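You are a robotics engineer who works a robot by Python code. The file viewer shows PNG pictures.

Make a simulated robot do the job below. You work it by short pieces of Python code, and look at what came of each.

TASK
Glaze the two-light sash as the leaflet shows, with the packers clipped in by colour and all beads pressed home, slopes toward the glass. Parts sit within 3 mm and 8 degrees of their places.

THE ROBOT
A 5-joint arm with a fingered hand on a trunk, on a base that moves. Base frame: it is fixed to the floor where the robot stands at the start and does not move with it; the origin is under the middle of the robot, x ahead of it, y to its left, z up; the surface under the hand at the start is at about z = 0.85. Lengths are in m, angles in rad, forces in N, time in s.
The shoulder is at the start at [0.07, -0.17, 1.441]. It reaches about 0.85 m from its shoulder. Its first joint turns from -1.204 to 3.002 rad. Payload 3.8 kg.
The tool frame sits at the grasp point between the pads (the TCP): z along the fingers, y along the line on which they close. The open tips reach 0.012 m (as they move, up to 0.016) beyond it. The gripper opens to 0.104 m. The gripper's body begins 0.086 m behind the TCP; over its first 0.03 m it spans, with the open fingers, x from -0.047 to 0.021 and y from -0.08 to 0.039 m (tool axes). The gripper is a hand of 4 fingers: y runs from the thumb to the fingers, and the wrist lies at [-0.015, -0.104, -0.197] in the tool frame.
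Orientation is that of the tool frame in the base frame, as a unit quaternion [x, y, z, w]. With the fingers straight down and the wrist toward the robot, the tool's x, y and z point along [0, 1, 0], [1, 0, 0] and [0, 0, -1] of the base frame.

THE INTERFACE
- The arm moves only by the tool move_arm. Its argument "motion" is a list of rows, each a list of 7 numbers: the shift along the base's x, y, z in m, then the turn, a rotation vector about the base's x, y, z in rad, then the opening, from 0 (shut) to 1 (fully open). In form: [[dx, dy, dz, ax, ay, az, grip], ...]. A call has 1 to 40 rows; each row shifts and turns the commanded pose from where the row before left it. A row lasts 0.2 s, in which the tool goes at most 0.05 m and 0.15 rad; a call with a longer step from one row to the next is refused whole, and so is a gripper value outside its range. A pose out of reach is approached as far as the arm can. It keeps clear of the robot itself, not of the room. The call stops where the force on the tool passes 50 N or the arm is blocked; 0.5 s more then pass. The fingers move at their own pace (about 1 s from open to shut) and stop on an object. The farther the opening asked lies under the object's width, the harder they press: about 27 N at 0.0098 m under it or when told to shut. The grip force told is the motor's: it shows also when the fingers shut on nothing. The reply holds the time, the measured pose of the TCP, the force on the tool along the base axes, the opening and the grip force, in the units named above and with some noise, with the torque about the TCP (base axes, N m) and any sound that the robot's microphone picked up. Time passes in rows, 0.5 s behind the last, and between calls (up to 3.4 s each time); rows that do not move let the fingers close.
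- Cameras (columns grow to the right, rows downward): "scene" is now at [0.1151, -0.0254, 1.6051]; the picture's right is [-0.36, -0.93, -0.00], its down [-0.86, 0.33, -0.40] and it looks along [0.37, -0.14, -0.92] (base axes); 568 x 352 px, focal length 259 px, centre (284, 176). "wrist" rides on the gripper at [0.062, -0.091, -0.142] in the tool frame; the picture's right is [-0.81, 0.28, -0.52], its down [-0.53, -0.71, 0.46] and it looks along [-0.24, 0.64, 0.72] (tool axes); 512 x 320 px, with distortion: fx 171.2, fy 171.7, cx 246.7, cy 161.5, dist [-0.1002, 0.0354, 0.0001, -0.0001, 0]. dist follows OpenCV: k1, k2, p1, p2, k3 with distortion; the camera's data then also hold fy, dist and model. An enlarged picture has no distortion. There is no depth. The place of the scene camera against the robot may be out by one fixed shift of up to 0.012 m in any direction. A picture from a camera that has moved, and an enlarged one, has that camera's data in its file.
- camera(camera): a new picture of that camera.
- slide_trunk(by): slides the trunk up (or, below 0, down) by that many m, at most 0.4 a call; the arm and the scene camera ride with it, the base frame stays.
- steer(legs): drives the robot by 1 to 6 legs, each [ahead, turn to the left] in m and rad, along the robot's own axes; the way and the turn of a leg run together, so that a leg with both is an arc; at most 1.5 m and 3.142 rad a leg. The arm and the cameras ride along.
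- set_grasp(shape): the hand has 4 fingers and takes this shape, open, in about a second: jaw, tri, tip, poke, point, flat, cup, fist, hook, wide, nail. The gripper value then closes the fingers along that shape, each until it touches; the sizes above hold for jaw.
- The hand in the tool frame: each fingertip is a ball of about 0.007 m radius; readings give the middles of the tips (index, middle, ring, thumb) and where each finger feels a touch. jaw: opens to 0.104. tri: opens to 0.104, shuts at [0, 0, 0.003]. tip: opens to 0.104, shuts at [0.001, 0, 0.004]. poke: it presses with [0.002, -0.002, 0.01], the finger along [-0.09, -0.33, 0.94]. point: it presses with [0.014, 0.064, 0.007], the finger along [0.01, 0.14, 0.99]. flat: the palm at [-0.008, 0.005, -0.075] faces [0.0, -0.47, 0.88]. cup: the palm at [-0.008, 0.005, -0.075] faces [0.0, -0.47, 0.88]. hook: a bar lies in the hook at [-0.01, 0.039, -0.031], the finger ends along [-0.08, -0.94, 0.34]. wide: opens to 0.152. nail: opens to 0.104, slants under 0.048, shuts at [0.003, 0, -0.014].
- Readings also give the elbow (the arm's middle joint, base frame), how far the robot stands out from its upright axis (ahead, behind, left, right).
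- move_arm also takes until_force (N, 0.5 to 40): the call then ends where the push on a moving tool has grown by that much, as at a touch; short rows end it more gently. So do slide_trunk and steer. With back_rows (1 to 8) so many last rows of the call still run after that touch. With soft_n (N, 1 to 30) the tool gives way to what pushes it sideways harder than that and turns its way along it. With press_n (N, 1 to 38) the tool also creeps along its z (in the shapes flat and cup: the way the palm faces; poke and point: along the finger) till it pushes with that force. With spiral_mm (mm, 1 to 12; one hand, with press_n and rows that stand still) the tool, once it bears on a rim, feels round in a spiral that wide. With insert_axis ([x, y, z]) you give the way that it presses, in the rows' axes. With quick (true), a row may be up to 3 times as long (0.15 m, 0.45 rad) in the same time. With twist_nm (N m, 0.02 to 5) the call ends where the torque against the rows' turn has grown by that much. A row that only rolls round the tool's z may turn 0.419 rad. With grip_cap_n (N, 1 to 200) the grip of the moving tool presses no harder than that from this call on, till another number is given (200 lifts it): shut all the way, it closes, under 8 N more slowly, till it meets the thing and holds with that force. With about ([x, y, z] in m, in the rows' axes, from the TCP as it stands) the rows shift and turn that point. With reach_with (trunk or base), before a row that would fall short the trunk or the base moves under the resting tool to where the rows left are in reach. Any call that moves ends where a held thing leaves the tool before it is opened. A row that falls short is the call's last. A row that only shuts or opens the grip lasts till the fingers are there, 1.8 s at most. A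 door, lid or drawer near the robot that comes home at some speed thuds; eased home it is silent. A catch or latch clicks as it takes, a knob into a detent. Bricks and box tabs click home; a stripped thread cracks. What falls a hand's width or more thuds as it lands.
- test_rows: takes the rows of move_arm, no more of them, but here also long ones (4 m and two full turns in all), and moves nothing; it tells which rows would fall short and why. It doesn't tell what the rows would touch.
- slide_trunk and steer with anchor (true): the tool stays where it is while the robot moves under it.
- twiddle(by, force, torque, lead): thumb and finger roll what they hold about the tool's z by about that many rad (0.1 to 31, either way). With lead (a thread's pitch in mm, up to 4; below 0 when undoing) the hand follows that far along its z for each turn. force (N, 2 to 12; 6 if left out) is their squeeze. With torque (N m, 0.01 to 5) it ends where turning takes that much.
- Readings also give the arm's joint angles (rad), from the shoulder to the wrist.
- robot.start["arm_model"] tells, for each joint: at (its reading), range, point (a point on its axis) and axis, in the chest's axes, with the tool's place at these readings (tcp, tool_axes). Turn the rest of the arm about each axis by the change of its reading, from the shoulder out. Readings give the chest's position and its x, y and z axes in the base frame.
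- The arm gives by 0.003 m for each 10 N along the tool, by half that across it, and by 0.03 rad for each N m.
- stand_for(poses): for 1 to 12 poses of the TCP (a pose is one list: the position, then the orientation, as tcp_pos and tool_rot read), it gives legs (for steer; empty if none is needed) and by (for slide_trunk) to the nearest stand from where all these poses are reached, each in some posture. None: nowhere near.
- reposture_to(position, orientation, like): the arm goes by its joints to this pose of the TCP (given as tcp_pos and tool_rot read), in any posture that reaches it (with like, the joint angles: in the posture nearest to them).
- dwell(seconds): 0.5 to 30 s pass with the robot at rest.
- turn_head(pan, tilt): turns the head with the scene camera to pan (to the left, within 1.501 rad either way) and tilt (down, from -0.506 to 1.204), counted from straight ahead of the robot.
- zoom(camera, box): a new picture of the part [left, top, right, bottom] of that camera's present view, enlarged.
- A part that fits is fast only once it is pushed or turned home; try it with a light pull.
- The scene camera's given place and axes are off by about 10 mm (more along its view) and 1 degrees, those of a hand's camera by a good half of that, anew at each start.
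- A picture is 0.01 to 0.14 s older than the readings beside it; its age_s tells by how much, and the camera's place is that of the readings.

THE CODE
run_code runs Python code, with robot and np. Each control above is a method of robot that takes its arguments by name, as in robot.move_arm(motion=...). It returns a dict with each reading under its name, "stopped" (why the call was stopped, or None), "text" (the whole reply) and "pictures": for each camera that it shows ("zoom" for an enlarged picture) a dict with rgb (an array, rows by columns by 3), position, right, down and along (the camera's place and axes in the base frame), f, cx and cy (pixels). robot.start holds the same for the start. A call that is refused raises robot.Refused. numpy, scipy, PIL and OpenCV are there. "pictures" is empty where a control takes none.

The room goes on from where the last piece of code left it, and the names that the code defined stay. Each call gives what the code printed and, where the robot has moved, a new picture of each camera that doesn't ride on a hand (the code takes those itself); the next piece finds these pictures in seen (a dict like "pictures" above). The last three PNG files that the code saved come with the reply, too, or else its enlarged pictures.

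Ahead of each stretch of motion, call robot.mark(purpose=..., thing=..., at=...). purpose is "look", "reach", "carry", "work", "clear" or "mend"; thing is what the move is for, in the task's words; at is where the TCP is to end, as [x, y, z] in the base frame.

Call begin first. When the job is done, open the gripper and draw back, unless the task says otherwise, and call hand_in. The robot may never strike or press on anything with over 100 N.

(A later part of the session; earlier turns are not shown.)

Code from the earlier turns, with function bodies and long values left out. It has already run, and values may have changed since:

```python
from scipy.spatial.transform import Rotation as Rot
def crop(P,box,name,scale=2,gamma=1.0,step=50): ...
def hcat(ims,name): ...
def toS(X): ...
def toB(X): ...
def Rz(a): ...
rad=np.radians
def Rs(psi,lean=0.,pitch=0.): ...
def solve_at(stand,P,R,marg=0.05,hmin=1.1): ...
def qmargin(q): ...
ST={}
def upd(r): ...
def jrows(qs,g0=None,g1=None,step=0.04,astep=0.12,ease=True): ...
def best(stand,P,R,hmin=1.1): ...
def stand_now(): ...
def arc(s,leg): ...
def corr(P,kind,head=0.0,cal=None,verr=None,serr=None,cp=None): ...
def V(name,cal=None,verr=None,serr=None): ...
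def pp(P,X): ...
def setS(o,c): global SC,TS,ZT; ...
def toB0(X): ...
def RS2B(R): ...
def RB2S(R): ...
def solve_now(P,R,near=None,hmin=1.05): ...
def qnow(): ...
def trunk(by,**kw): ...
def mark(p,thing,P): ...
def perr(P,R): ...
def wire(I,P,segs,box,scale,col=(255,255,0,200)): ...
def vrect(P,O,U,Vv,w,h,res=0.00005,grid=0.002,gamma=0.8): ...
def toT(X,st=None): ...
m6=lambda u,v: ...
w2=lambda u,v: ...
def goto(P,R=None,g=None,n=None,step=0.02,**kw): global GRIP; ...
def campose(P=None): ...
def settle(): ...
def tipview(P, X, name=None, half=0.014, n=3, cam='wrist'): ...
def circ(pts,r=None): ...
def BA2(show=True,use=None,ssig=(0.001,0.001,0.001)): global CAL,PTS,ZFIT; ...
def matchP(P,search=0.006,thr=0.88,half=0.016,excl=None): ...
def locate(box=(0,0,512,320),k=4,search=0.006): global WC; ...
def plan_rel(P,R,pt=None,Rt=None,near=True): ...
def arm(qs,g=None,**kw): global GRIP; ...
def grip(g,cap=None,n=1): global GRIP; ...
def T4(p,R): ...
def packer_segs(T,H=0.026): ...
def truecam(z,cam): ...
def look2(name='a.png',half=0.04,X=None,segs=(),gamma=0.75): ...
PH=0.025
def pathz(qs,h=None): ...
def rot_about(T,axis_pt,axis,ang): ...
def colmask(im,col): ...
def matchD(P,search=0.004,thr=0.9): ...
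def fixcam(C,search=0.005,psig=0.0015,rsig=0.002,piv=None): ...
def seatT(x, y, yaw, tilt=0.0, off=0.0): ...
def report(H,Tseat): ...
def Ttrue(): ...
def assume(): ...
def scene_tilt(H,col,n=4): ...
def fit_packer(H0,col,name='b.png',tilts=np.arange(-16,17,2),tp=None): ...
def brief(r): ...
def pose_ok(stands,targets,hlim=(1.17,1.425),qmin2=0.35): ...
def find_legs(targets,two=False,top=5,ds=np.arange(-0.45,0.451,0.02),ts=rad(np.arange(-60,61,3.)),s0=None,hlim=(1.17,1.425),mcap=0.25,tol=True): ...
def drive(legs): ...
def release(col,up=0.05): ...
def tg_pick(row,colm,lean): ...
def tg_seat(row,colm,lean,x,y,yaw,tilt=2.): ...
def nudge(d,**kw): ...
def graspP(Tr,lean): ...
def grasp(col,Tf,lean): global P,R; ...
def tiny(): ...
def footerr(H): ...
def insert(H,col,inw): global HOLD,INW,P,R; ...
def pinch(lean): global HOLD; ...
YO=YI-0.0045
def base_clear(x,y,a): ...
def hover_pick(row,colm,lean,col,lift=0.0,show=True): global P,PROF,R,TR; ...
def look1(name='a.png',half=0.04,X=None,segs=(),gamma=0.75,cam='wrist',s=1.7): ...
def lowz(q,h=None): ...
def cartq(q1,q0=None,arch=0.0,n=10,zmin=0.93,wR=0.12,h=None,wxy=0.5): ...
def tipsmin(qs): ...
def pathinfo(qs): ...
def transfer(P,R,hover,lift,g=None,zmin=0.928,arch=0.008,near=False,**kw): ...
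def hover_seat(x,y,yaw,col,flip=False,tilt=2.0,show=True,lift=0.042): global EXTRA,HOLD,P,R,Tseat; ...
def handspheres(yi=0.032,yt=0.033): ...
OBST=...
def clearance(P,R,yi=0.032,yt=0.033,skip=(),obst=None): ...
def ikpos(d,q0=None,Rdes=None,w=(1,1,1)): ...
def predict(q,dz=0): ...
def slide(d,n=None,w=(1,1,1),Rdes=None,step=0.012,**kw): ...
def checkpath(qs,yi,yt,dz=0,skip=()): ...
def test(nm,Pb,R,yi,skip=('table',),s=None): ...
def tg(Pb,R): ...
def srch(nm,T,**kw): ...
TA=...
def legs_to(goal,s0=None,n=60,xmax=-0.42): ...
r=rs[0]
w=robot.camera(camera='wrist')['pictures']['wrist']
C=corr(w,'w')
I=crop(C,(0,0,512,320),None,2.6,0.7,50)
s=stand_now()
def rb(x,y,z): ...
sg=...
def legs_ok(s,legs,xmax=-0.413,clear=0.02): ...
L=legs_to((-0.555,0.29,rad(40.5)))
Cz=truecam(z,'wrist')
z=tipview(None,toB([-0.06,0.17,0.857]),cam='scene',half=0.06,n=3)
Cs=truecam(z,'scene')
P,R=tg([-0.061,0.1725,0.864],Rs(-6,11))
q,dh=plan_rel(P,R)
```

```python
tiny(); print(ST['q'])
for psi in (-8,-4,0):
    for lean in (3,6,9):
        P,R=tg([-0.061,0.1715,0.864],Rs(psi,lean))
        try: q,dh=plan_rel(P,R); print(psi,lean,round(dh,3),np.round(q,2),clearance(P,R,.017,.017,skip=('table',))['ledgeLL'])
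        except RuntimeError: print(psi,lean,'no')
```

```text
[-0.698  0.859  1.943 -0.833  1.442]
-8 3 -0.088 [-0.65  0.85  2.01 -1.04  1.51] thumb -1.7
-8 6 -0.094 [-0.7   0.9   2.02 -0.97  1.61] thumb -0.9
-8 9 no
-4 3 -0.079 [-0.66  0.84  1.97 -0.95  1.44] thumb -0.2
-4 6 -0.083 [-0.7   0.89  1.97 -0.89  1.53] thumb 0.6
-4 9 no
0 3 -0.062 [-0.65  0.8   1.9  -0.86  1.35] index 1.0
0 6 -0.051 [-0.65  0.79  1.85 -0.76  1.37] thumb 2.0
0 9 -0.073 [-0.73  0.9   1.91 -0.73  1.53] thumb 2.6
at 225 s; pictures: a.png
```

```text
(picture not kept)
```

```python
tiny(); P,R=tg([-0.060,0.1715,0.864],Rs(-4,6))
q,dh=plan_rel(P,R); print(dh,predict(q)[0]); assert predict(q)[0][2]>0.93
arm([q],step=0.015,astep=0.06); trunk(dh+0.022,until_force=3); locate((0,0,360,320)); er=ST['pt']-P; print(er)
if abs(er[1])>0.0012 or abs(er[0])>0.003: nudge([-er[0],-er[1],0]); locate((0,0,360,320)); print(ST['pt']-P)
r=trunk(-0.027,until_force=4); print(r.get('touch'),r['fingertips']); locate((0,0,360,320))
look1(X=[-0.06,0.172,0.857],half=0.035);
```

```text
-0.0789802205964063 [-0.0596  0.1709  0.9466]
t 226.0 [-0.061   0.1703  0.9481] F [0.6, -0.4, 0.8] w 0.0191 ff 0 h 1.4653
t 230.0 [-0.0615  0.1703  0.8914] F [0.6, 0.0, -0.3] w 0.0191 ff 0 h 1.4108
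true TCP [-0.0591  0.1706  0.8902] n 91 med 0.05, fix mm [ 0.5  0.7 -0.7] mrad [ 0.2  0.5 -0.6] sd [0.2 0.1 0.3]
[ 0.0006 -0.0004  0.0226]
t 232.2 [-0.0616  0.1699  0.8682] F [0.3, 0.2, 2.1] w 0.0177 ff 0 h 1.3874 the force on the tool changed by as much as was asked; the c
[None, None, None, [-0.0027, -0.0191, 0.0119]] [[0.0006, 0.0158, 0.0038], [-0.0086, -0.0042, -0.0468], [-0.0253, -0.0075, -0.0558], [0.0, -0.0166, 0.0031]]
true TCP [-0.0599  0.171   0.8682] n 94 med 0.02, fix mm [ 0.6 -0.1 -1.3] mrad [-0.2 -0.1  0.4] sd [0.2 0.1 0.3]
at 232 s; pictures: scene, a.png
```

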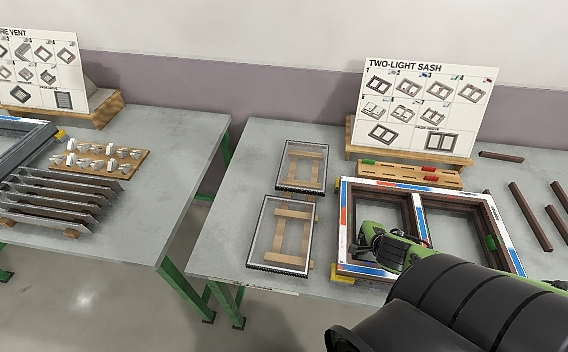

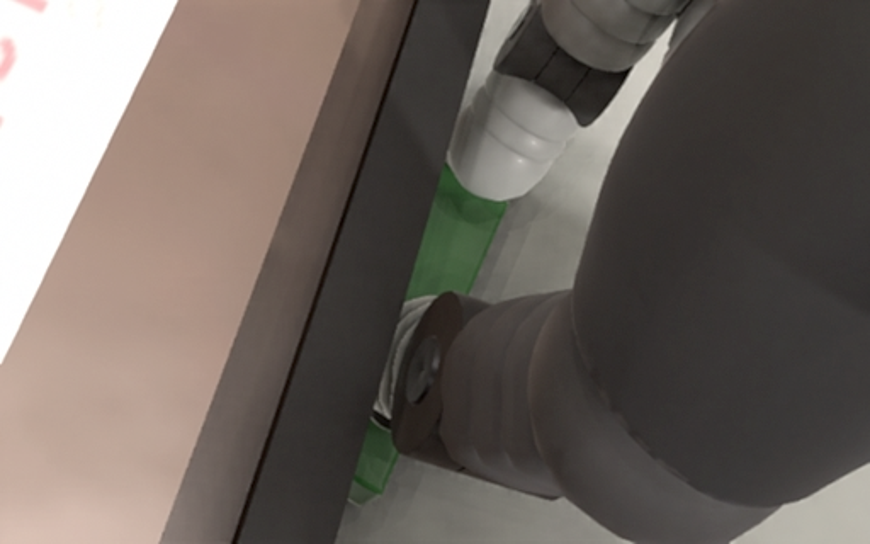

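```python
tiny(); P=np.array([-0.02,0.11,0.867]); mark('mend','green packer',P)
r=trunk(-0.002); print(r.get('touch'))
q=ikpos([0.022,-0.014,0],w=(1,1,4)); print(np.degrees(Rot.from_matrix(predict(q)[1]@ST['Rt'].T).as_rotvec()))
r=slide([0.022,-0.014,0],n=3,w=(1,1,4),step=0.004,astep=0.02); print(r.get('touch')); locate((0,0,360,320))
look1(X=ST['pt']-[0,0,.011],half=0.04);
```

```text
t 232.9 [-0.0629  0.1707  0.8678] F [-0.4, -0.6, 6.9] w 0.0176 ff 0 h 1.3865
[None, None, None, [-0.003, -0.0174, 0.0125]]
[ 0.0815 -1.4308 -0.006 ]
t 235.0 [-0.0407  0.1564  0.8678] F [-0.2, 0.6, 7.1] w 0.0189 ff 0 h 1.3865
[None, None, None, [0.0011, -0.0177, 0.0108]]
true TCP [-0.0403  0.1573  0.868 ] n 85 med 0.05, fix mm [ 0.4  0.2 -0.5] mrad [ 0.4  0.6 -1.2] sd [0.7 0.2 0.5]
at 235 s; pictures: scene, a.png
```

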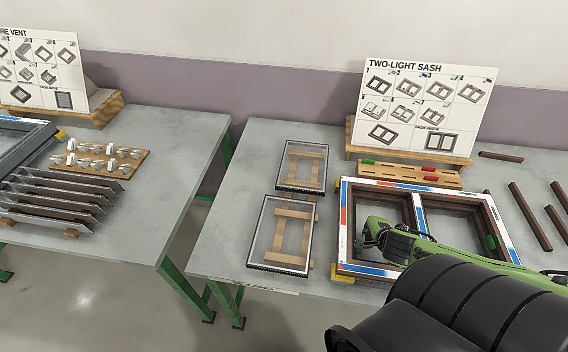

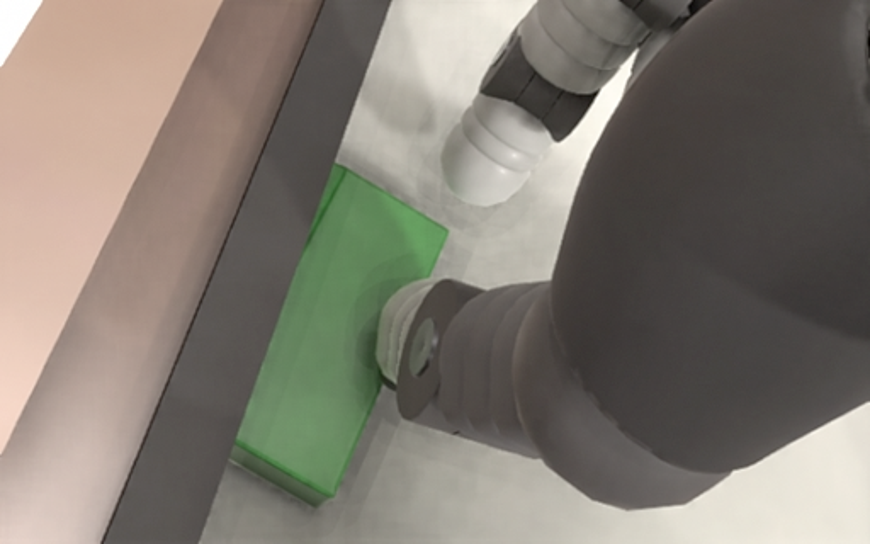

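```python
z=tipview(None,toB([-0.055,0.165,0.857]),cam='wrist',half=0.045,n=3); Cz=truecam(z,'wrist')
vrect(Cz,[-0.055,0.165,0.857],[0,-1,0],[1,0,0],0.06,0.08,res=0.00014,grid=0.005,gamma=0.7).save('a.png')
```

```text
at 235 s; pictures: a.png
```

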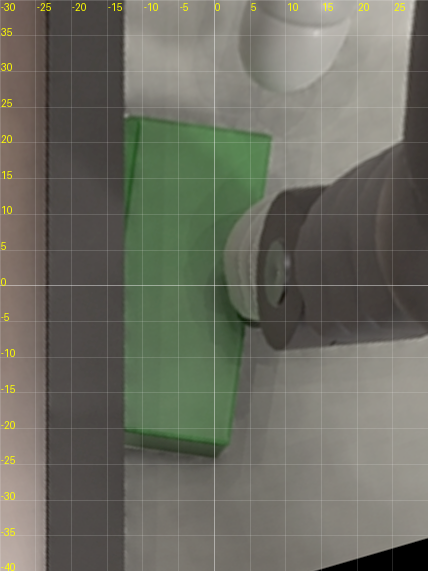

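```python
tiny(); mark('mend','green packer',[0.03,0.11,0.867])
trunk(0.010); assume()
d=np.array([-0.052+0.049,0.1675,0])-ST['pt']; d[2]=0
slide(d,w=(1,1,3),Rdes=Rs(0,6),step=0.015,g=0.8); locate((0,0,360,320))
th=ST['pt']+ST['Rt']@np.array(ST['fingertips'][3]); print('thumb',th,clearance(ST['pt']-[0,0,.01],ST['Rt'],.049,.049))
assert abs(th[1]-0.168)<0.003 and abs(th[0]+0.052)<0.006
r=trunk(-0.016,until_force=3); print(r.get('touch'),r['fingertips']); assume()
r=slide([0.03,-0.035,-0.0005],n=4,w=(1,1,3),step=0.006,astep=0.03); print(r.get('touch')); locate((0,0,360,320))
look1(X=ST['pt']+ST['Rt']@[0,-0.045,0.01],half=0.045);
```

```text
t 235.8 [-0.0403  0.1547  0.8766] F [0.0, 0.3, -0.1] w 0.0178 ff 0 h 1.3928
t 237.0 [-0.0042  0.1662  0.8775] F [-0.2, -0.2, 0.6] w 0.0828 ff 0 h 1.3928
true TCP [-0.0034  0.1676  0.8761] n 61 med 0.07, fix mm [-0.  -0.2 -0.8] mrad [ 0.   0.4 -0.9] sd [0.5 0.2 0.4]
thumb [-0.0526  0.1679  0.8687] {'table': 'thumb 1.0', 'ledgeLL': 'thumb 5.2'}
t 238.2 [-0.0059  0.1646  0.8718] F [0.8, -1.5, 2.8] w 0.0835 ff 0 h 1.3929 the force on the tool changed by as much as was asked; the c
[None, None, None, [-0.0062, -0.0555, 0.0101]] [[0.0003, 0.0492, 0.0036], [-0.0096, -0.0045, -0.047], [-0.0253, -0.0075, -0.0558], [-0.0011, -0.0502, 0.0031]]
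t 240.5 [0.0259 0.1307 0.8712] F [0.7, 0.4, 0.5] w 0.0808 ff 0 h 1.3927
None
true TCP [0.0265 0.1321 0.8705] n 57 med 0.05, fix mm [ 0.3 -0.3 -0.5] mrad [-0.1  0.2 -0.1] sd [0.5 0.2 0.4]
at 240 s; pictures: scene, a.png
```

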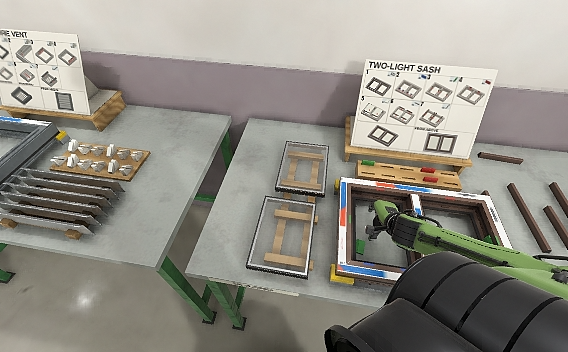

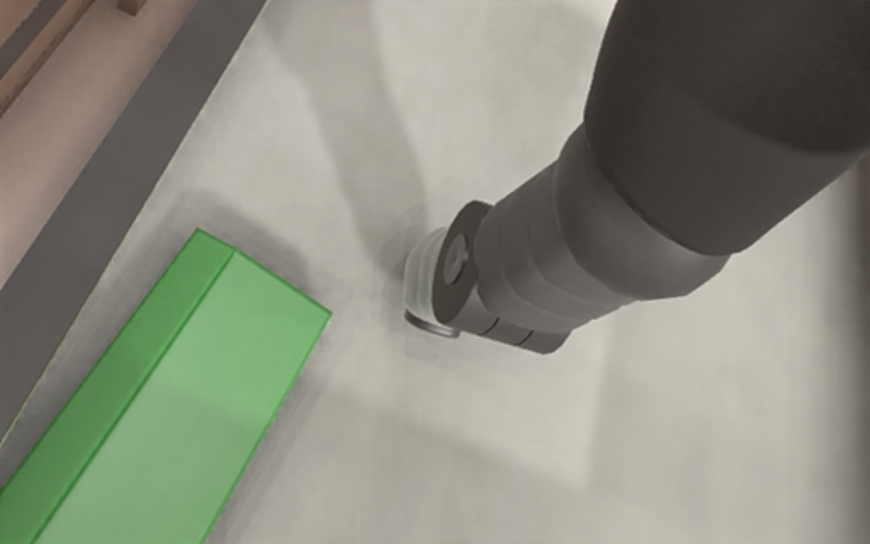

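```python
import inspect, time
locate((0,0,512,320))
X=np.array([-0.05,0.16,0.857])
Cs=truecam(tipview(None,toB(X),cam='scene',half=0.07,n=3),'scene')
Cw=truecam(tipview(None,toB(X),cam='wrist',half=0.06,n=3),'wrist')
a=vrect(Cs,X,[0,-1,0],[1,0,0],0.12,0.12,res=0.0002,grid=0.01)
b=vrect(Cw,X,[0,-1,0],[1,0,0],0.12,0.12,res=0.0002,grid=0.01)
hcat([a,b],'a.png')
S=robot.camera(camera='scene')['pictures']['scene']; Wp=robot.camera(camera='wrist')['pictures']['wrist']
hcat([crop(S,(0,0,999,999),None,1.6,0.8,0),crop(Wp,(0,0,999,999),None,1.76,0.8,0)],'b.png')
print(ST['pt'],ST['Rt'],ST['q'])
```

```text
true TCP [0.0265 0.1321 0.8705] n 61 med 0.04, fix mm [ 0.4 -0.3 -0.5] mrad [-0.1  0.3 -0.1] sd [0.5 0.2 0.4]
[0.0265 0.1321 0.8705] [[-0.0021  0.9938  0.1114]
 [ 0.994  -0.0101  0.1086]
 [ 0.109   0.1109 -0.9878]] [-0.602  0.955  1.674 -0.593  1.506]
at 240 s; pictures: a.png, b.png
```

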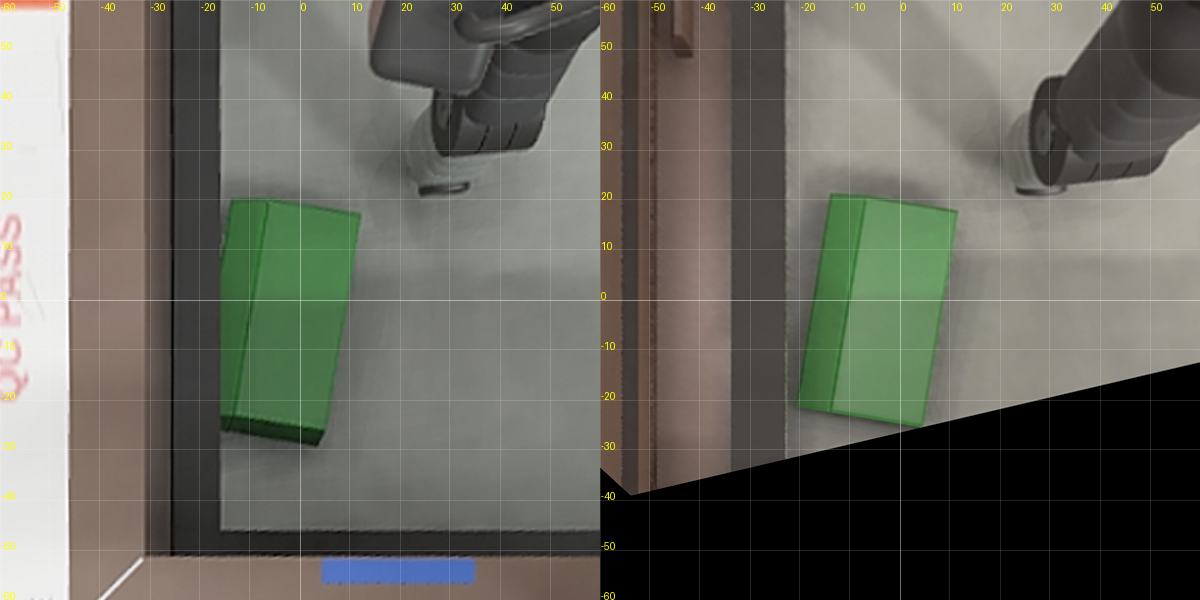

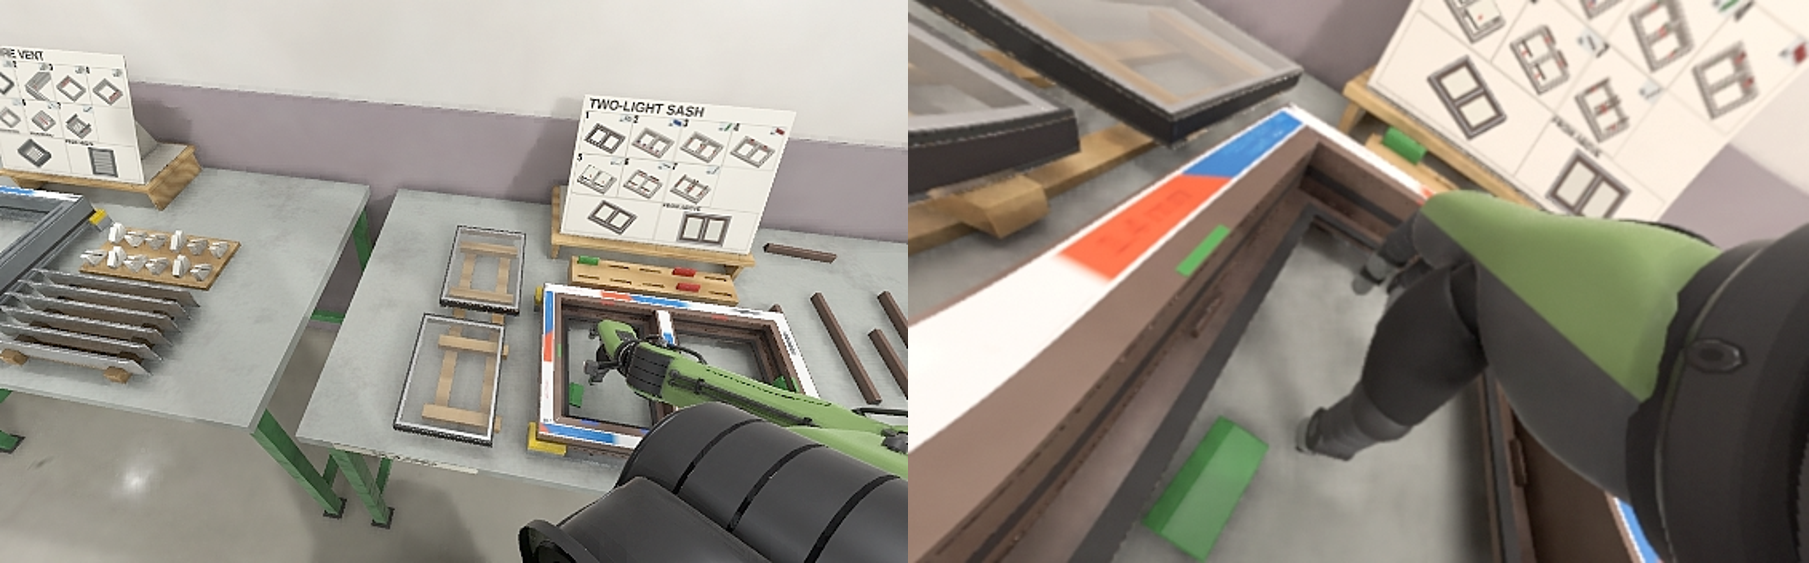

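```python
s0=stand_now(); print(s0, ST['cp'][2])
def show(nm,P,R,st=None):
    k=[u for u in solve_at(st or stand_now(),np.array(P,float),R,marg=0.02,hmin=1.0)[0] if u[1][1]>0.2]
    print(nm,[('h %.3f m %.2f'%(h,qmargin(q)),np.round(q,2)) for h,q in k])
for ln in (0,5): show('end pinch lean %d'%ln,[-0.048,0.161,0.864],Rs(-9,ln))
for P in ([0,0.11,0.862],[-0.02,0.11,0.862],[0.03,0.11,0.862]):
    for psi in (-9,0,45,80,90,-90,180): show('%s psi %d'%(P,psi),P,Rs(psi,0))
for x in (-0.146,0.146):
    for y in (0.05,0.11,0.17):
        show('rail %.3f %.2f lay'%(x,y),[x,y,0.93],Rs(90,0)); show('    regrasp',[x,y,0.926],Rs(0,-45))
for ln in (30,40,45,50,60): show('LL %d'%ln,[0,YO-0.004,0.897],Rs(0,ln))
tiny()
```

```text
(np.float64(-0.5567479652612282), np.float64(0.2937041344123335), np.float64(0.7077960970724491)) 1.3927
end pinch lean 0 [('h 1.388 m 0.55', array([-0.6 ,  0.82,  1.92, -1.05,  1.44]))]
end pinch lean 5 [('h 1.303 m 0.08', array([-1.07,  1.59,  2.17, -1.03,  2.38])), ('h 1.393 m 0.52', array([-0.63,  0.82,  1.89, -0.92,  1.51]))]
[0, 0.11, 0.862] psi -9 []
[0, 0.11, 0.862] psi 0 [('h 1.331 m 0.13', array([-1.02,  1.5 ,  1.9 , -0.73,  2.1 ]))]
[0, 0.11, 0.862] psi 45 [('h 1.353 m 0.22', array([-0.94,  1.38,  1.6 ,  0.02,  1.32]))]
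[0, 0.11, 0.862] psi 80 [('h 1.318 m 0.12', array([-1.04,  1.59,  1.42,  0.54,  1.01]))]
[0, 0.11, 0.862] psi 90 [('h 1.307 m 0.08', array([-1.07,  1.66,  1.38,  0.67,  0.92]))]
[0, 0.11, 0.862] psi -90 []
[0, 0.11, 0.862] psi 180 []
[-0.02, 0.11, 0.862] psi -9 []
[-0.02, 0.11, 0.862] psi 0 [('h 1.342 m 0.19', array([-0.96,  1.36,  1.93, -0.77,  1.94]))]
[-0.02, 0.11, 0.862] psi 45 [('h 1.364 m 0.21', array([-0.94,  1.32,  1.63, -0.01,  1.26]))]
[-0.02, 0.11, 0.862] psi 80 [('h 1.331 m 0.10', array([-1.05,  1.55,  1.47,  0.49,  0.97]))]
[-0.02, 0.11, 0.862] psi 90 [('h 1.320 m 0.06', array([-1.09,  1.62,  1.43,  0.62,  0.88]))]
[-0.02, 0.11, 0.862] psi -90 []
[-0.02, 0.11, 0.862] psi 180 []
[0.03, 0.11, 0.862] psi -9 []
[0.03, 0.11, 0.862] psi 0 [('h 1.323 m 0.06', array([-1.09,  1.66,  1.83, -0.66,  2.26]))]
[0.03, 0.11, 0.862] psi 45 [('h 1.334 m 0.22', array([-0.93,  1.46,  1.54,  0.08,  1.4 ]))]
[0.03, 0.11, 0.862] psi 80 [('h 1.297 m 0.14', array([-1.01,  1.64,  1.35,  0.62,  1.07]))]
[0.03, 0.11, 0.862] psi 90 [('h 1.283 m 0.11', array([-1.04,  1.71,  1.3 ,  0.75,  0.97]))]
[0.03, 0.11, 0.862] psi -90 []
[0.03, 0.11, 0.862] psi 180 []
rail -0.146 0.05 lay []
    regrasp []
rail -0.146 0.11 lay []
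    regrasp []
rail -0.146 0.17 lay []
    regrasp []
rail 0.146 0.05 lay [('h 1.011 m -0.20', array([-0.87,  2.01,  0.25,  1.85,  1.32])), ('h 1.140 m 0.12', array([-0.94,  1.9 ,  0.57,  1.51,  1.19]))]
    regrasp [('h 1.291 m 0.55', array([-0.01,  0.97,  1.56, -1.46,  0.49]))]
rail 0.146 0.11 lay [('h 1.184 m 0.23', array([-0.92,  1.93,  0.83,  1.25,  1.23]))]
    regrasp [('h 1.174 m 0.21', array([ 0.25,  0.96,  1.75, -1.8 ,  0.27]))]
rail 0.146 0.17 lay [('h 1.183 m 0.27', array([-0.88,  2.  ,  1.  ,  1.1 ,  1.31]))]
    regrasp []
LL 30 [('h 1.380 m 0.43', array([-0.72,  1.09,  1.74, -0.27,  1.93]))]
LL 40 [('h 1.396 m 0.49', array([-0.66,  0.97,  1.57,  0.  ,  1.92]))]
LL 45 [('h 1.398 m 0.52', array([-0.63,  0.93,  1.49,  0.13,  1.93]))]
LL 50 [('h 1.398 m 0.55', array([-0.6 ,  0.89,  1.41,  0.25,  1.95]))]
LL 60 [('h 1.393 m 0.61', array([-0.54,  0.83,  1.26,  0.49,  2.  ]))]
at 240 s; pictures: a.png
```

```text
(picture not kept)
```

```python
PC=np.array([-0.0526,0.1625,0.857]); u=np.array([np.cos(rad(-9.1)),np.sin(rad(-9.1)),0])
R=Rs(-9.1,2); P=PC+0.004*u; P[2]=0.8635
print(clearance(P,R,0.036,0.0365,skip=('table',)))
q,dh=plan_rel(P,R); print(np.round(q,2),dh)
up=0.022
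print(checkpath([q],0.045,0.045,dz=up,skip=('table',)), checkpath([q],0.036,0.0365,dz=up,skip=('table',)))
_,QQ=jrows([ST['q'],q],step=0.01,ease=False); print([np.round(predict(x,up)[0],3) for x in QQ[::2]])
tiny()
```

```text
{'ledgeLL': 'thumb 3.4', 'ledgeN': 'thumb 3.1', 'blue': 'thumb 17.4'}
[-0.61  0.8   1.91 -1.    1.45] -0.0023030375333881192
{'ledgeLL': 'thumb 4.6', 'ledgeN': 'thumb 5.6', 'blue': 'thumb 9.7', 'sashN': 'thumb 17.5'} {'ledgeLL': 'thumb 5.9', 'ledgeN': 'thumb 12.9', 'blue': 'thumb 18.0'}
[array([0.026, 0.132, 0.893]), array([0.01 , 0.139, 0.889]), array([-0.006,  0.146,  0.887]), array([-0.023,  0.153,  0.887]), array([-0.04 ,  0.159,  0.887])]
at 240 s; pictures: a.png
```

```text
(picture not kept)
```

```python
PC=np.array([-0.0528,0.1612,0.857]); R=Rs(-9.1,3); P=PC+0.004*u; P[2]=0.8635
q,dh=plan_rel(P,R); print(dh)
mark('mend','dropped green packer',P)
trunk(0.02); arm([q],g=0.55,step=0.015)
locate((0,0,512,320)); print(ST['pt']-P, ST['fingertips'])
FLAT=lambda c,yaw:T4([c[0],c[1],c[2]],Rz(rad(yaw))@np.array([[0,1,0],[0,0,1],[1,0,0.]]))@T4([0,0,0.0125],np.eye(3))
Tpk=FLAT([-0.05225,0.1646,0.8535],-9.1)
look2(X=[-0.052,0.162,0.865],segs=packer_segs(Tpk,PH),half=0.05)
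```

```text
-0.001471835761253537
t 241.4 [0.0256 0.1316 0.8905] F [0.3, -0.5, -0.3] w 0.0808 ff 0 h 1.4098
t 243.2 [-0.0489  0.1586  0.8843] F [1.1, 0.1, 0.6] w 0.0556 ff 0 h 1.4098
true TCP [-0.0476  0.1598  0.8835] n 90 med 0.06, fix mm [-0.7  0.8 -0.2] mrad [ 0.4  0.1 -1.7] sd [0.6 0.2 0.4]
[ 0.0013 -0.0008  0.02  ] [[-0.0001, 0.0356, 0.004], [-0.0096, -0.0045, -0.047], [-0.0252, -0.007, -0.0549], [-0.0003, -0.0366, 0.003]]
at 243 s; pictures: scene, a.png
```

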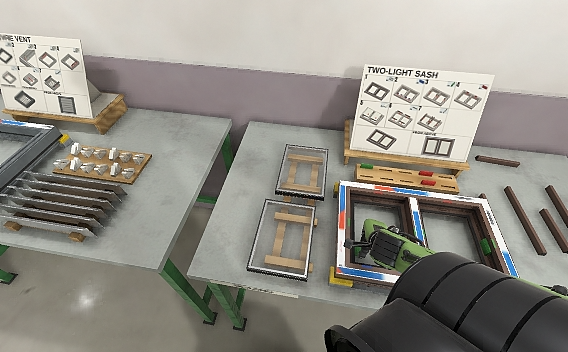

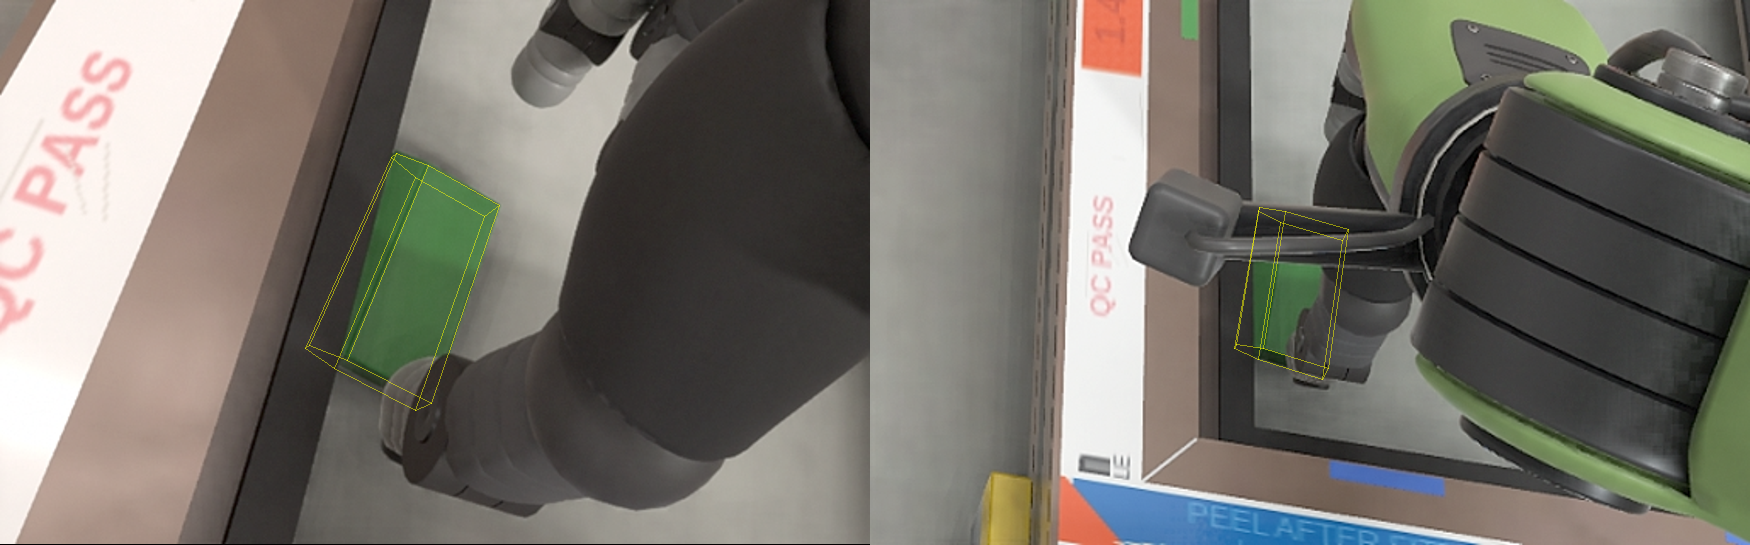

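```python
r=trunk(-0.023,until_force=2.5); print(r.get('touch'))
assume(); print(ST['pt'])
look1(X=[-0.052,0.162,0.86],segs=packer_segs(Tpk,PH),half=0.05)
```

```text
t 245.4 [-0.0498  0.1582  0.8612] F [0.4, -0.3, -0.7] w 0.0556 ff 0 h 1.3908 the force on the tool changed by as much as was asked; the c
None
[-0.0475  0.1603  0.862 ]
at 245 s; pictures: scene, a.png
```

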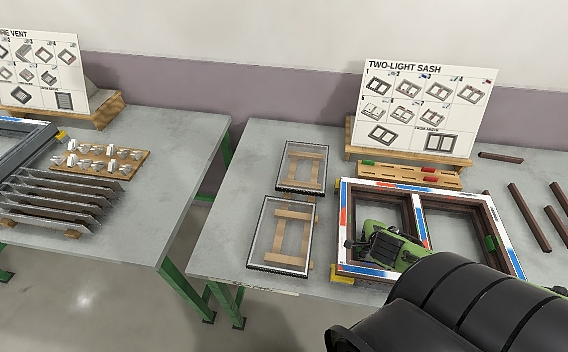

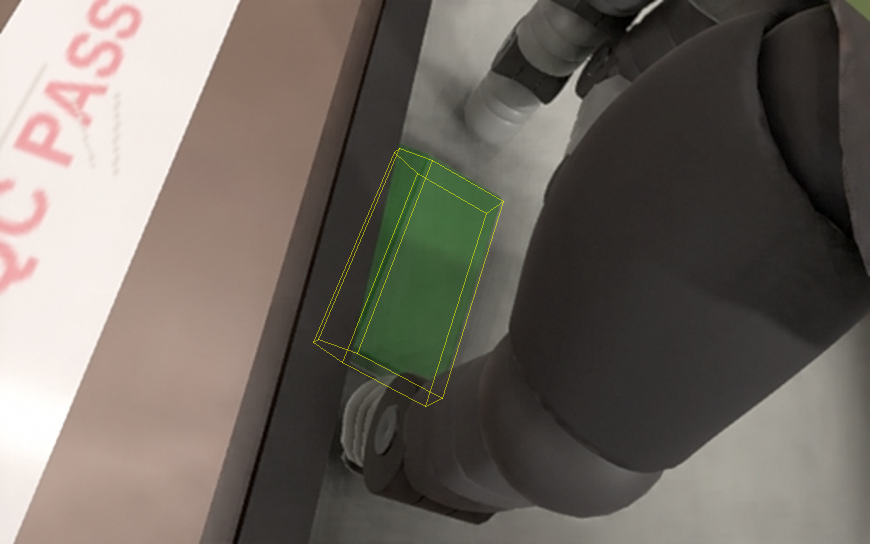

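```python
r=grip(0.33,cap=5); print(r.get('touch'))
assume(); print(ST['pt'],ST['Rt'])
look1(X=[-0.05,0.162,0.86],segs=packer_segs(Tpk,PH),half=0.05)
```

```text
t 246.7 [-0.0493  0.1584  0.862 ] F [0.1, 1.0, 0.9] w 0.0410 ff 5 h 1.3909
  tips [0.0, 0.0268, 0.0039] [-0.0006, -0.0262, 0.0033]
[[0.0001, 0.0225, 0.0053], None, None, [-0.0004, -0.0202, 0.0048]]
[-0.0481  0.1604  0.8623] [[ 0.1532  0.9881  0.0093]
 [ 0.987  -0.1535  0.0484]
 [ 0.0492  0.0018 -0.9988]]
at 247 s; pictures: scene, a.png
```

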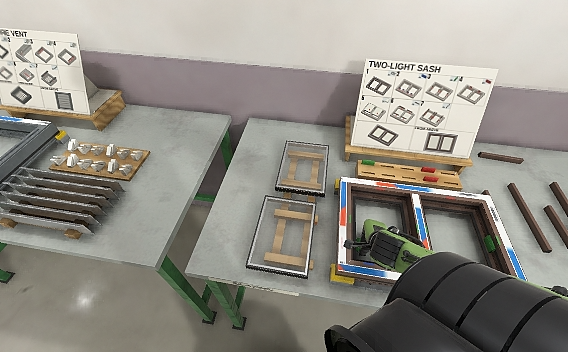

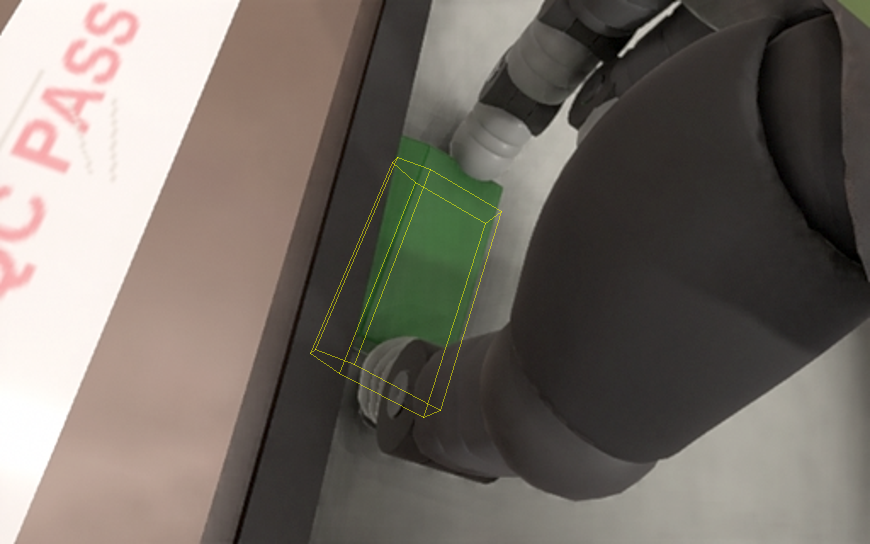

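```python
for d in ([0.045,-0.04,0],[0.03,-0.04,0],[0.06,-0.04,0],[0.02,-0.04,0]):
    q=ST['q']; n=6
    for k in range(1,n+1):
        q=ikpos(np.array(d)*k/n,q,w=(0.6,3,0.3))
    p,Rr=predict(q); print(d,np.round(p,4),np.round(np.degrees(Rot.from_matrix(Rr@ST['Rt'].T).as_rotvec()),1),np.round(q,2))
for P_ in ([0,0.122,0.862],[-0.018,0.122,0.862],[0.012,0.122,0.862]):
    for psi in (75,81,90,95): show('%s psi %d'%(P_,psi),P_,Rs(psi,0))
tiny()
```

```text
[0.045, -0.04, 0] [-0.0031  0.1204  0.8623] [-8.1 -0.8 -9.5] [-0.48  0.81  1.78 -1.13  1.44]
[0.03, -0.04, 0] [-0.0181  0.1204  0.8623] [-6.2 -0.8 -6.7] [-0.56  0.84  1.82 -1.07  1.49]
[0.06, -0.04, 0] [0.0119 0.1204 0.8623] [ -9.4  -0.7 -11.4] [-0.41  0.78  1.73 -1.17  1.41]
[0.02, -0.04, 0] [-0.0281  0.1204  0.8623] [-3.9 -0.9 -3.7] [-0.63  0.88  1.84 -0.98  1.54]
[0, 0.122, 0.862] psi 75 [('h 1.321 m 0.14', array([-1.01,  1.57,  1.48,  0.44,  1.07]))]
[0, 0.122, 0.862] psi 81 [('h 1.315 m 0.12', array([-1.03,  1.61,  1.45,  0.52,  1.02]))]
[0, 0.122, 0.862] psi 90 [('h 1.305 m 0.09', array([-1.06,  1.67,  1.41,  0.64,  0.94]))]
[0, 0.122, 0.862] psi 95 [('h 1.299 m 0.07', array([-1.08,  1.71,  1.39,  0.7 ,  0.89]))]
[-0.018, 0.122, 0.862] psi 75 [('h 1.332 m 0.13', array([-1.03,  1.54,  1.52,  0.39,  1.03]))]
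[-0.018, 0.122, 0.862] psi 81 [('h 1.326 m 0.11', array([-1.05,  1.58,  1.5 ,  0.48,  0.98]))]
[-0.018, 0.122, 0.862] psi 90 [('h 1.316 m 0.07', array([-1.08,  1.64,  1.46,  0.59,  0.9 ]))]
[-0.018, 0.122, 0.862] psi 95 [('h 1.311 m 0.06', array([-1.1 ,  1.68,  1.44,  0.65,  0.86]))]
[0.012, 0.122, 0.862] psi 75 [('h 1.314 m 0.15', array([-1.01,  1.6 ,  1.45,  0.46,  1.1 ]))]
[0.012, 0.122, 0.862] psi 81 [('h 1.307 m 0.13', array([-1.02,  1.63,  1.42,  0.55,  1.04]))]
[0.012, 0.122, 0.862] psi 90 [('h 1.296 m 0.10', array([-1.05,  1.69,  1.38,  0.67,  0.96]))]
[0.012, 0.122, 0.862] psi 95 [('h 1.290 m 0.08', array([-1.07,  1.73,  1.35,  0.73,  0.91]))]
at 247 s; pictures: a.png
```

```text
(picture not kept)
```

```python
d=np.array([0.035,-0.04,0.0002]); qs=[]; q=ST['q']; n=8
for k in range(1,n+1):
    q=ikpos(d*k/n,q,w=(1,3,0.25)); qs.append(q)
p,Rr=predict(q); print(np.round(p,4),np.round(np.degrees(Rot.from_matrix(Rr@ST['Rt'].T).as_rotvec()),1),np.round(q,2))
mark('mend','dropped green packer',p)
r=arm(qs,step=0.006); print(r.get('touch'),r['fingertips'])
locate((0,0,512,320)); print(ST['Rt'])
look2(X=ST['pt'],half=0.05)
```

```text
[-0.0131  0.1204  0.8625] [ -3.8  -1.4 -12.7] [-0.54  0.83  1.81 -1.1   1.58]
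t 249.0 [-0.0179  0.121   0.8626] F [-1.1, 2.0, 7.5] w 0.0416 ff 6 h 1.3907
[[0.0005, 0.022, 0.006], None, None, [0.0025, -0.0276, 0.0088]] [[0.0004, 0.0264, 0.0034], [-0.0082, -0.003, -0.0572], [-0.0246, -0.0052, -0.0639], [0.0011, -0.0275, 0.0032]]
true TCP [-0.0158  0.1221  0.8624] n 94 med 0.05, fix mm [-0.2 -0.1  0.1] mrad [-0.5  0.2 -0.6] sd [0.6 0.2 0.4]
[[ 0.3665  0.9298  0.0353]
 [ 0.9304 -0.3661 -0.0173]
 [-0.0032  0.0392 -0.9992]]
at 249 s; pictures: scene, a.png
```

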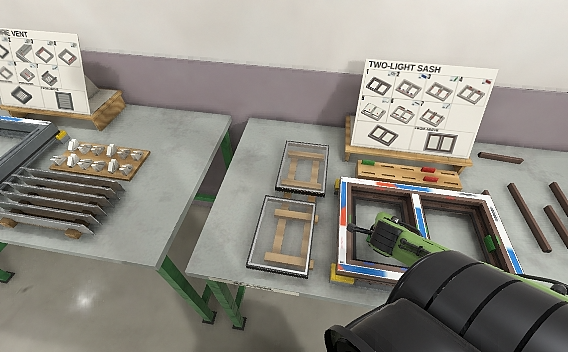

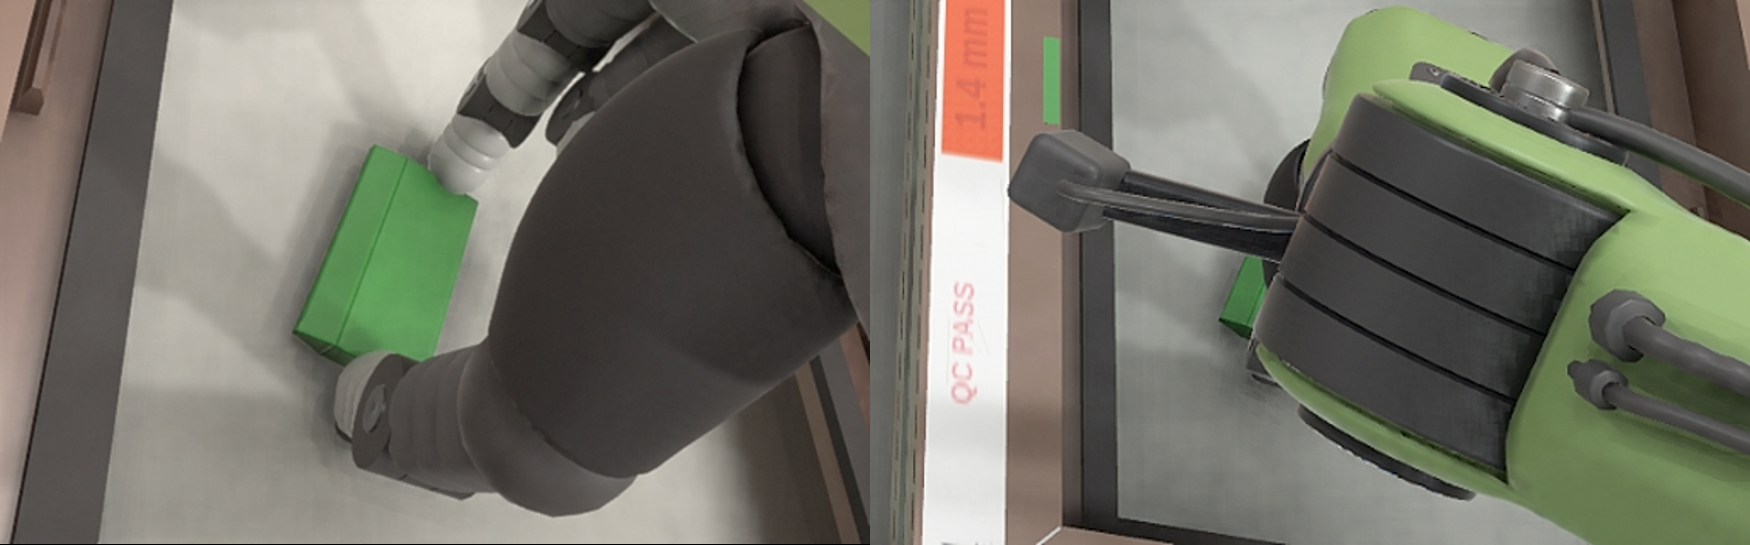

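```python
mark('mend','dropped green packer',ST['pt']+[0,0,0.04])
trunk(0.0015); grip(0.52,cap=200); trunk(0.04)
locate((0,0,512,320))
X=np.array([-0.016,0.126,0.857])
Cw=truecam(tipview(None,toB(X),cam='wrist',half=0.045,n=3),'wrist')
vrect(Cw,X,[0,-1,0],[1,0,0],0.08,0.08,res=0.0001,grid=0.005).save('a.png')
```

```text
t 249.7 [-0.0136  0.118   0.8631] F [-0.4, 1.4, 2.0] w 0.0415 ff 5 h 1.3942
t 251.1 [-0.0142  0.1175  0.8638] F [-0.2, -0.5, 0.2] w 0.0524 ff 0 h 1.3941
  tips [0.0001, 0.033, 0.0042] [-0.0001, -0.0341, 0.0027]
t 252.2 [-0.0145  0.1177  0.9027] F [-0.1, 0.0, 0.0] w 0.0526 ff 0 h 1.4335
true TCP [-0.0126  0.119   0.9021] n 98 med 0.05, fix mm [-0.7  1.6 -0.8] mrad [ 0.6  0.9 -0.9] sd [0.3 0.1 0.2]
at 252 s; pictures: scene, a.png
```

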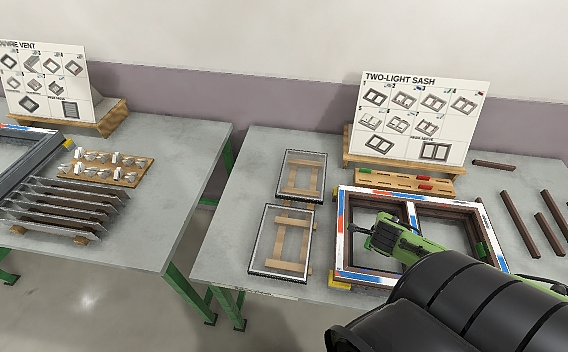

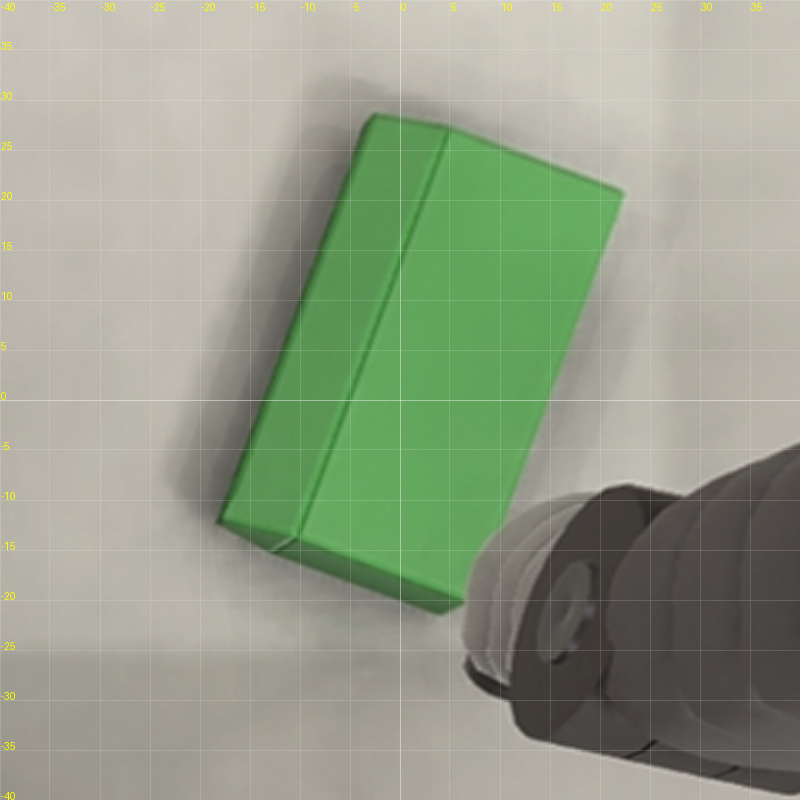

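```python
PK=np.array([-0.01134,0.1233,0.8535]); Tpk=FLAT(PK,-20.3)
R=Rs(69.7,0); P=np.array([PK[0],PK[1],0.856])
q,dh=plan_rel(P,R); print(np.round(q,2),dh)
qs=cartq(q,arch=0.012,zmin=0.90); print(pathinfo(qs)); print([np.round(predict(x)[0],3) for x in qs])
print(checkpath(qs,0.055,0.055,skip=('table',)))
tiny()
```

```text
[-1.01  1.52  1.54  0.33  1.09] -0.105045394168932
rows 15, lowest 0.888, highest TCP 0.961, most tilt 3 deg
[array([-0.014,  0.119,  0.915]), array([-0.014,  0.12 ,  0.926]), array([-0.013,  0.121,  0.932]), array([-0.011,  0.123,  0.935]), array([-0.009,  0.125,  0.938]), array([-0.007,  0.127,  0.941]), array([-0.007,  0.127,  0.944]), array([-0.008,  0.126,  0.949]), array([-0.009,  0.125,  0.955]), array([-0.011,  0.123,  0.961])]
{}
at 252 s; pictures: a.png
```

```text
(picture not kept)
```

```python
mark('mend','dropped green packer',P)
r=brief(robot.set_grasp(shape='nail')); print(r['fingertips'])
arm(qs,g=0.36); print(ST['fingertips'],ST['gripper_width'])
trunk(-0.07); locate((0,0,512,320)); print(ST['pt']-P,ST['Rt'],ST['fingertips'])
look2(X=ST['pt']-[0,0,0.015],segs=packer_segs(Tpk,PH),half=0.05)
```

```text
t 253.1 [-0.0146  0.1189  0.9027] F [1.2, 0.2, -0.2] w 0.0925 ff 0 h 1.4334
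[[-0.0004, 0.058, 0.002], [-0.0087, -0.0028, -0.0479], [-0.0251, -0.0068, -0.056], [0.0003, -0.0595, 0.0021]]
t 256.7 [-0.0123  0.1219  0.9615] F [0.2, -0.1, -0.4] w 0.0372 ff 0 h 1.4334
[[0.0015, 0.0261, -0.0137], [-0.0087, -0.0028, -0.0479], [-0.0251, -0.0068, -0.056], [0.0018, -0.0271, -0.0149]] 0.0372
t 258.1 [-0.0116  0.1221  0.8912] F [0.0, -0.2, -0.5] w 0.0372 ff 0 h 1.3647
true TCP [-0.0104  0.1233  0.8908] n 56 med 0.05, fix mm [ 0.3  0.2 -0.1] mrad [-0.3 -0.2 -0.3] sd [0.2 0.6 0.4]
[ 0.001  -0.      0.0348] [[-0.9394  0.343  -0.001 ]
 [ 0.343   0.9394  0.0014]
 [ 0.0014  0.001  -1.    ]] [[0.0015, 0.0261, -0.0137], [-0.0087, -0.0028, -0.0479], [-0.0251, -0.0068, -0.056], [0.0018, -0.0271, -0.0149]]
at 258 s; pictures: scene, a.png
```

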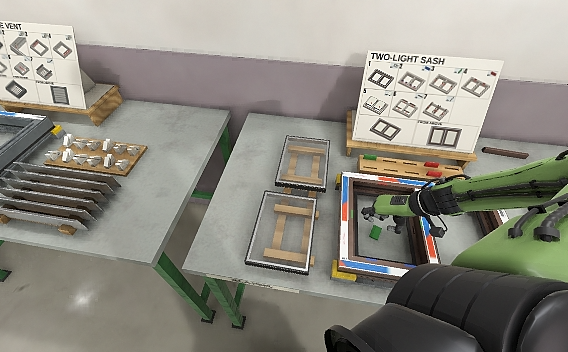

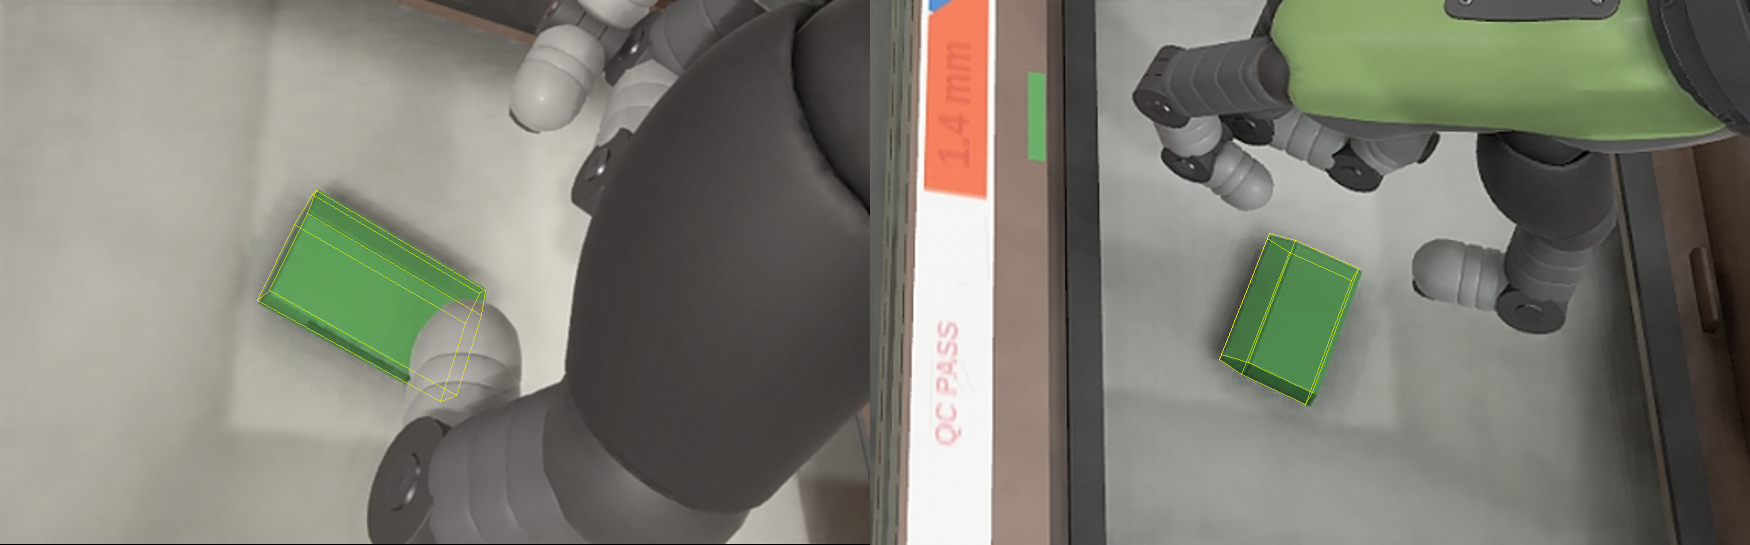

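```python
Cs=truecam(tipview(None,ST['p']+ST['R']@[0,0,-0.03],cam='scene',half=0.075,n=4),'scene')
O=ST['pt']+ST['Rt']@[0.002,0,-0.03]
vrect(Cs,O,-ST['Rt'][:,1],-ST['Rt'][:,2],0.16,0.09,res=0.00012,grid=0.005).save('a.png')
print(toS(Cs['position']), ST['Rt'].T@(toS(Cs['position'])-ST['pt']))
```

```text
[-0.4359  0.3367  1.5609] [ 0.4738  0.0552 -0.6694]
at 258 s; pictures: a.png
```

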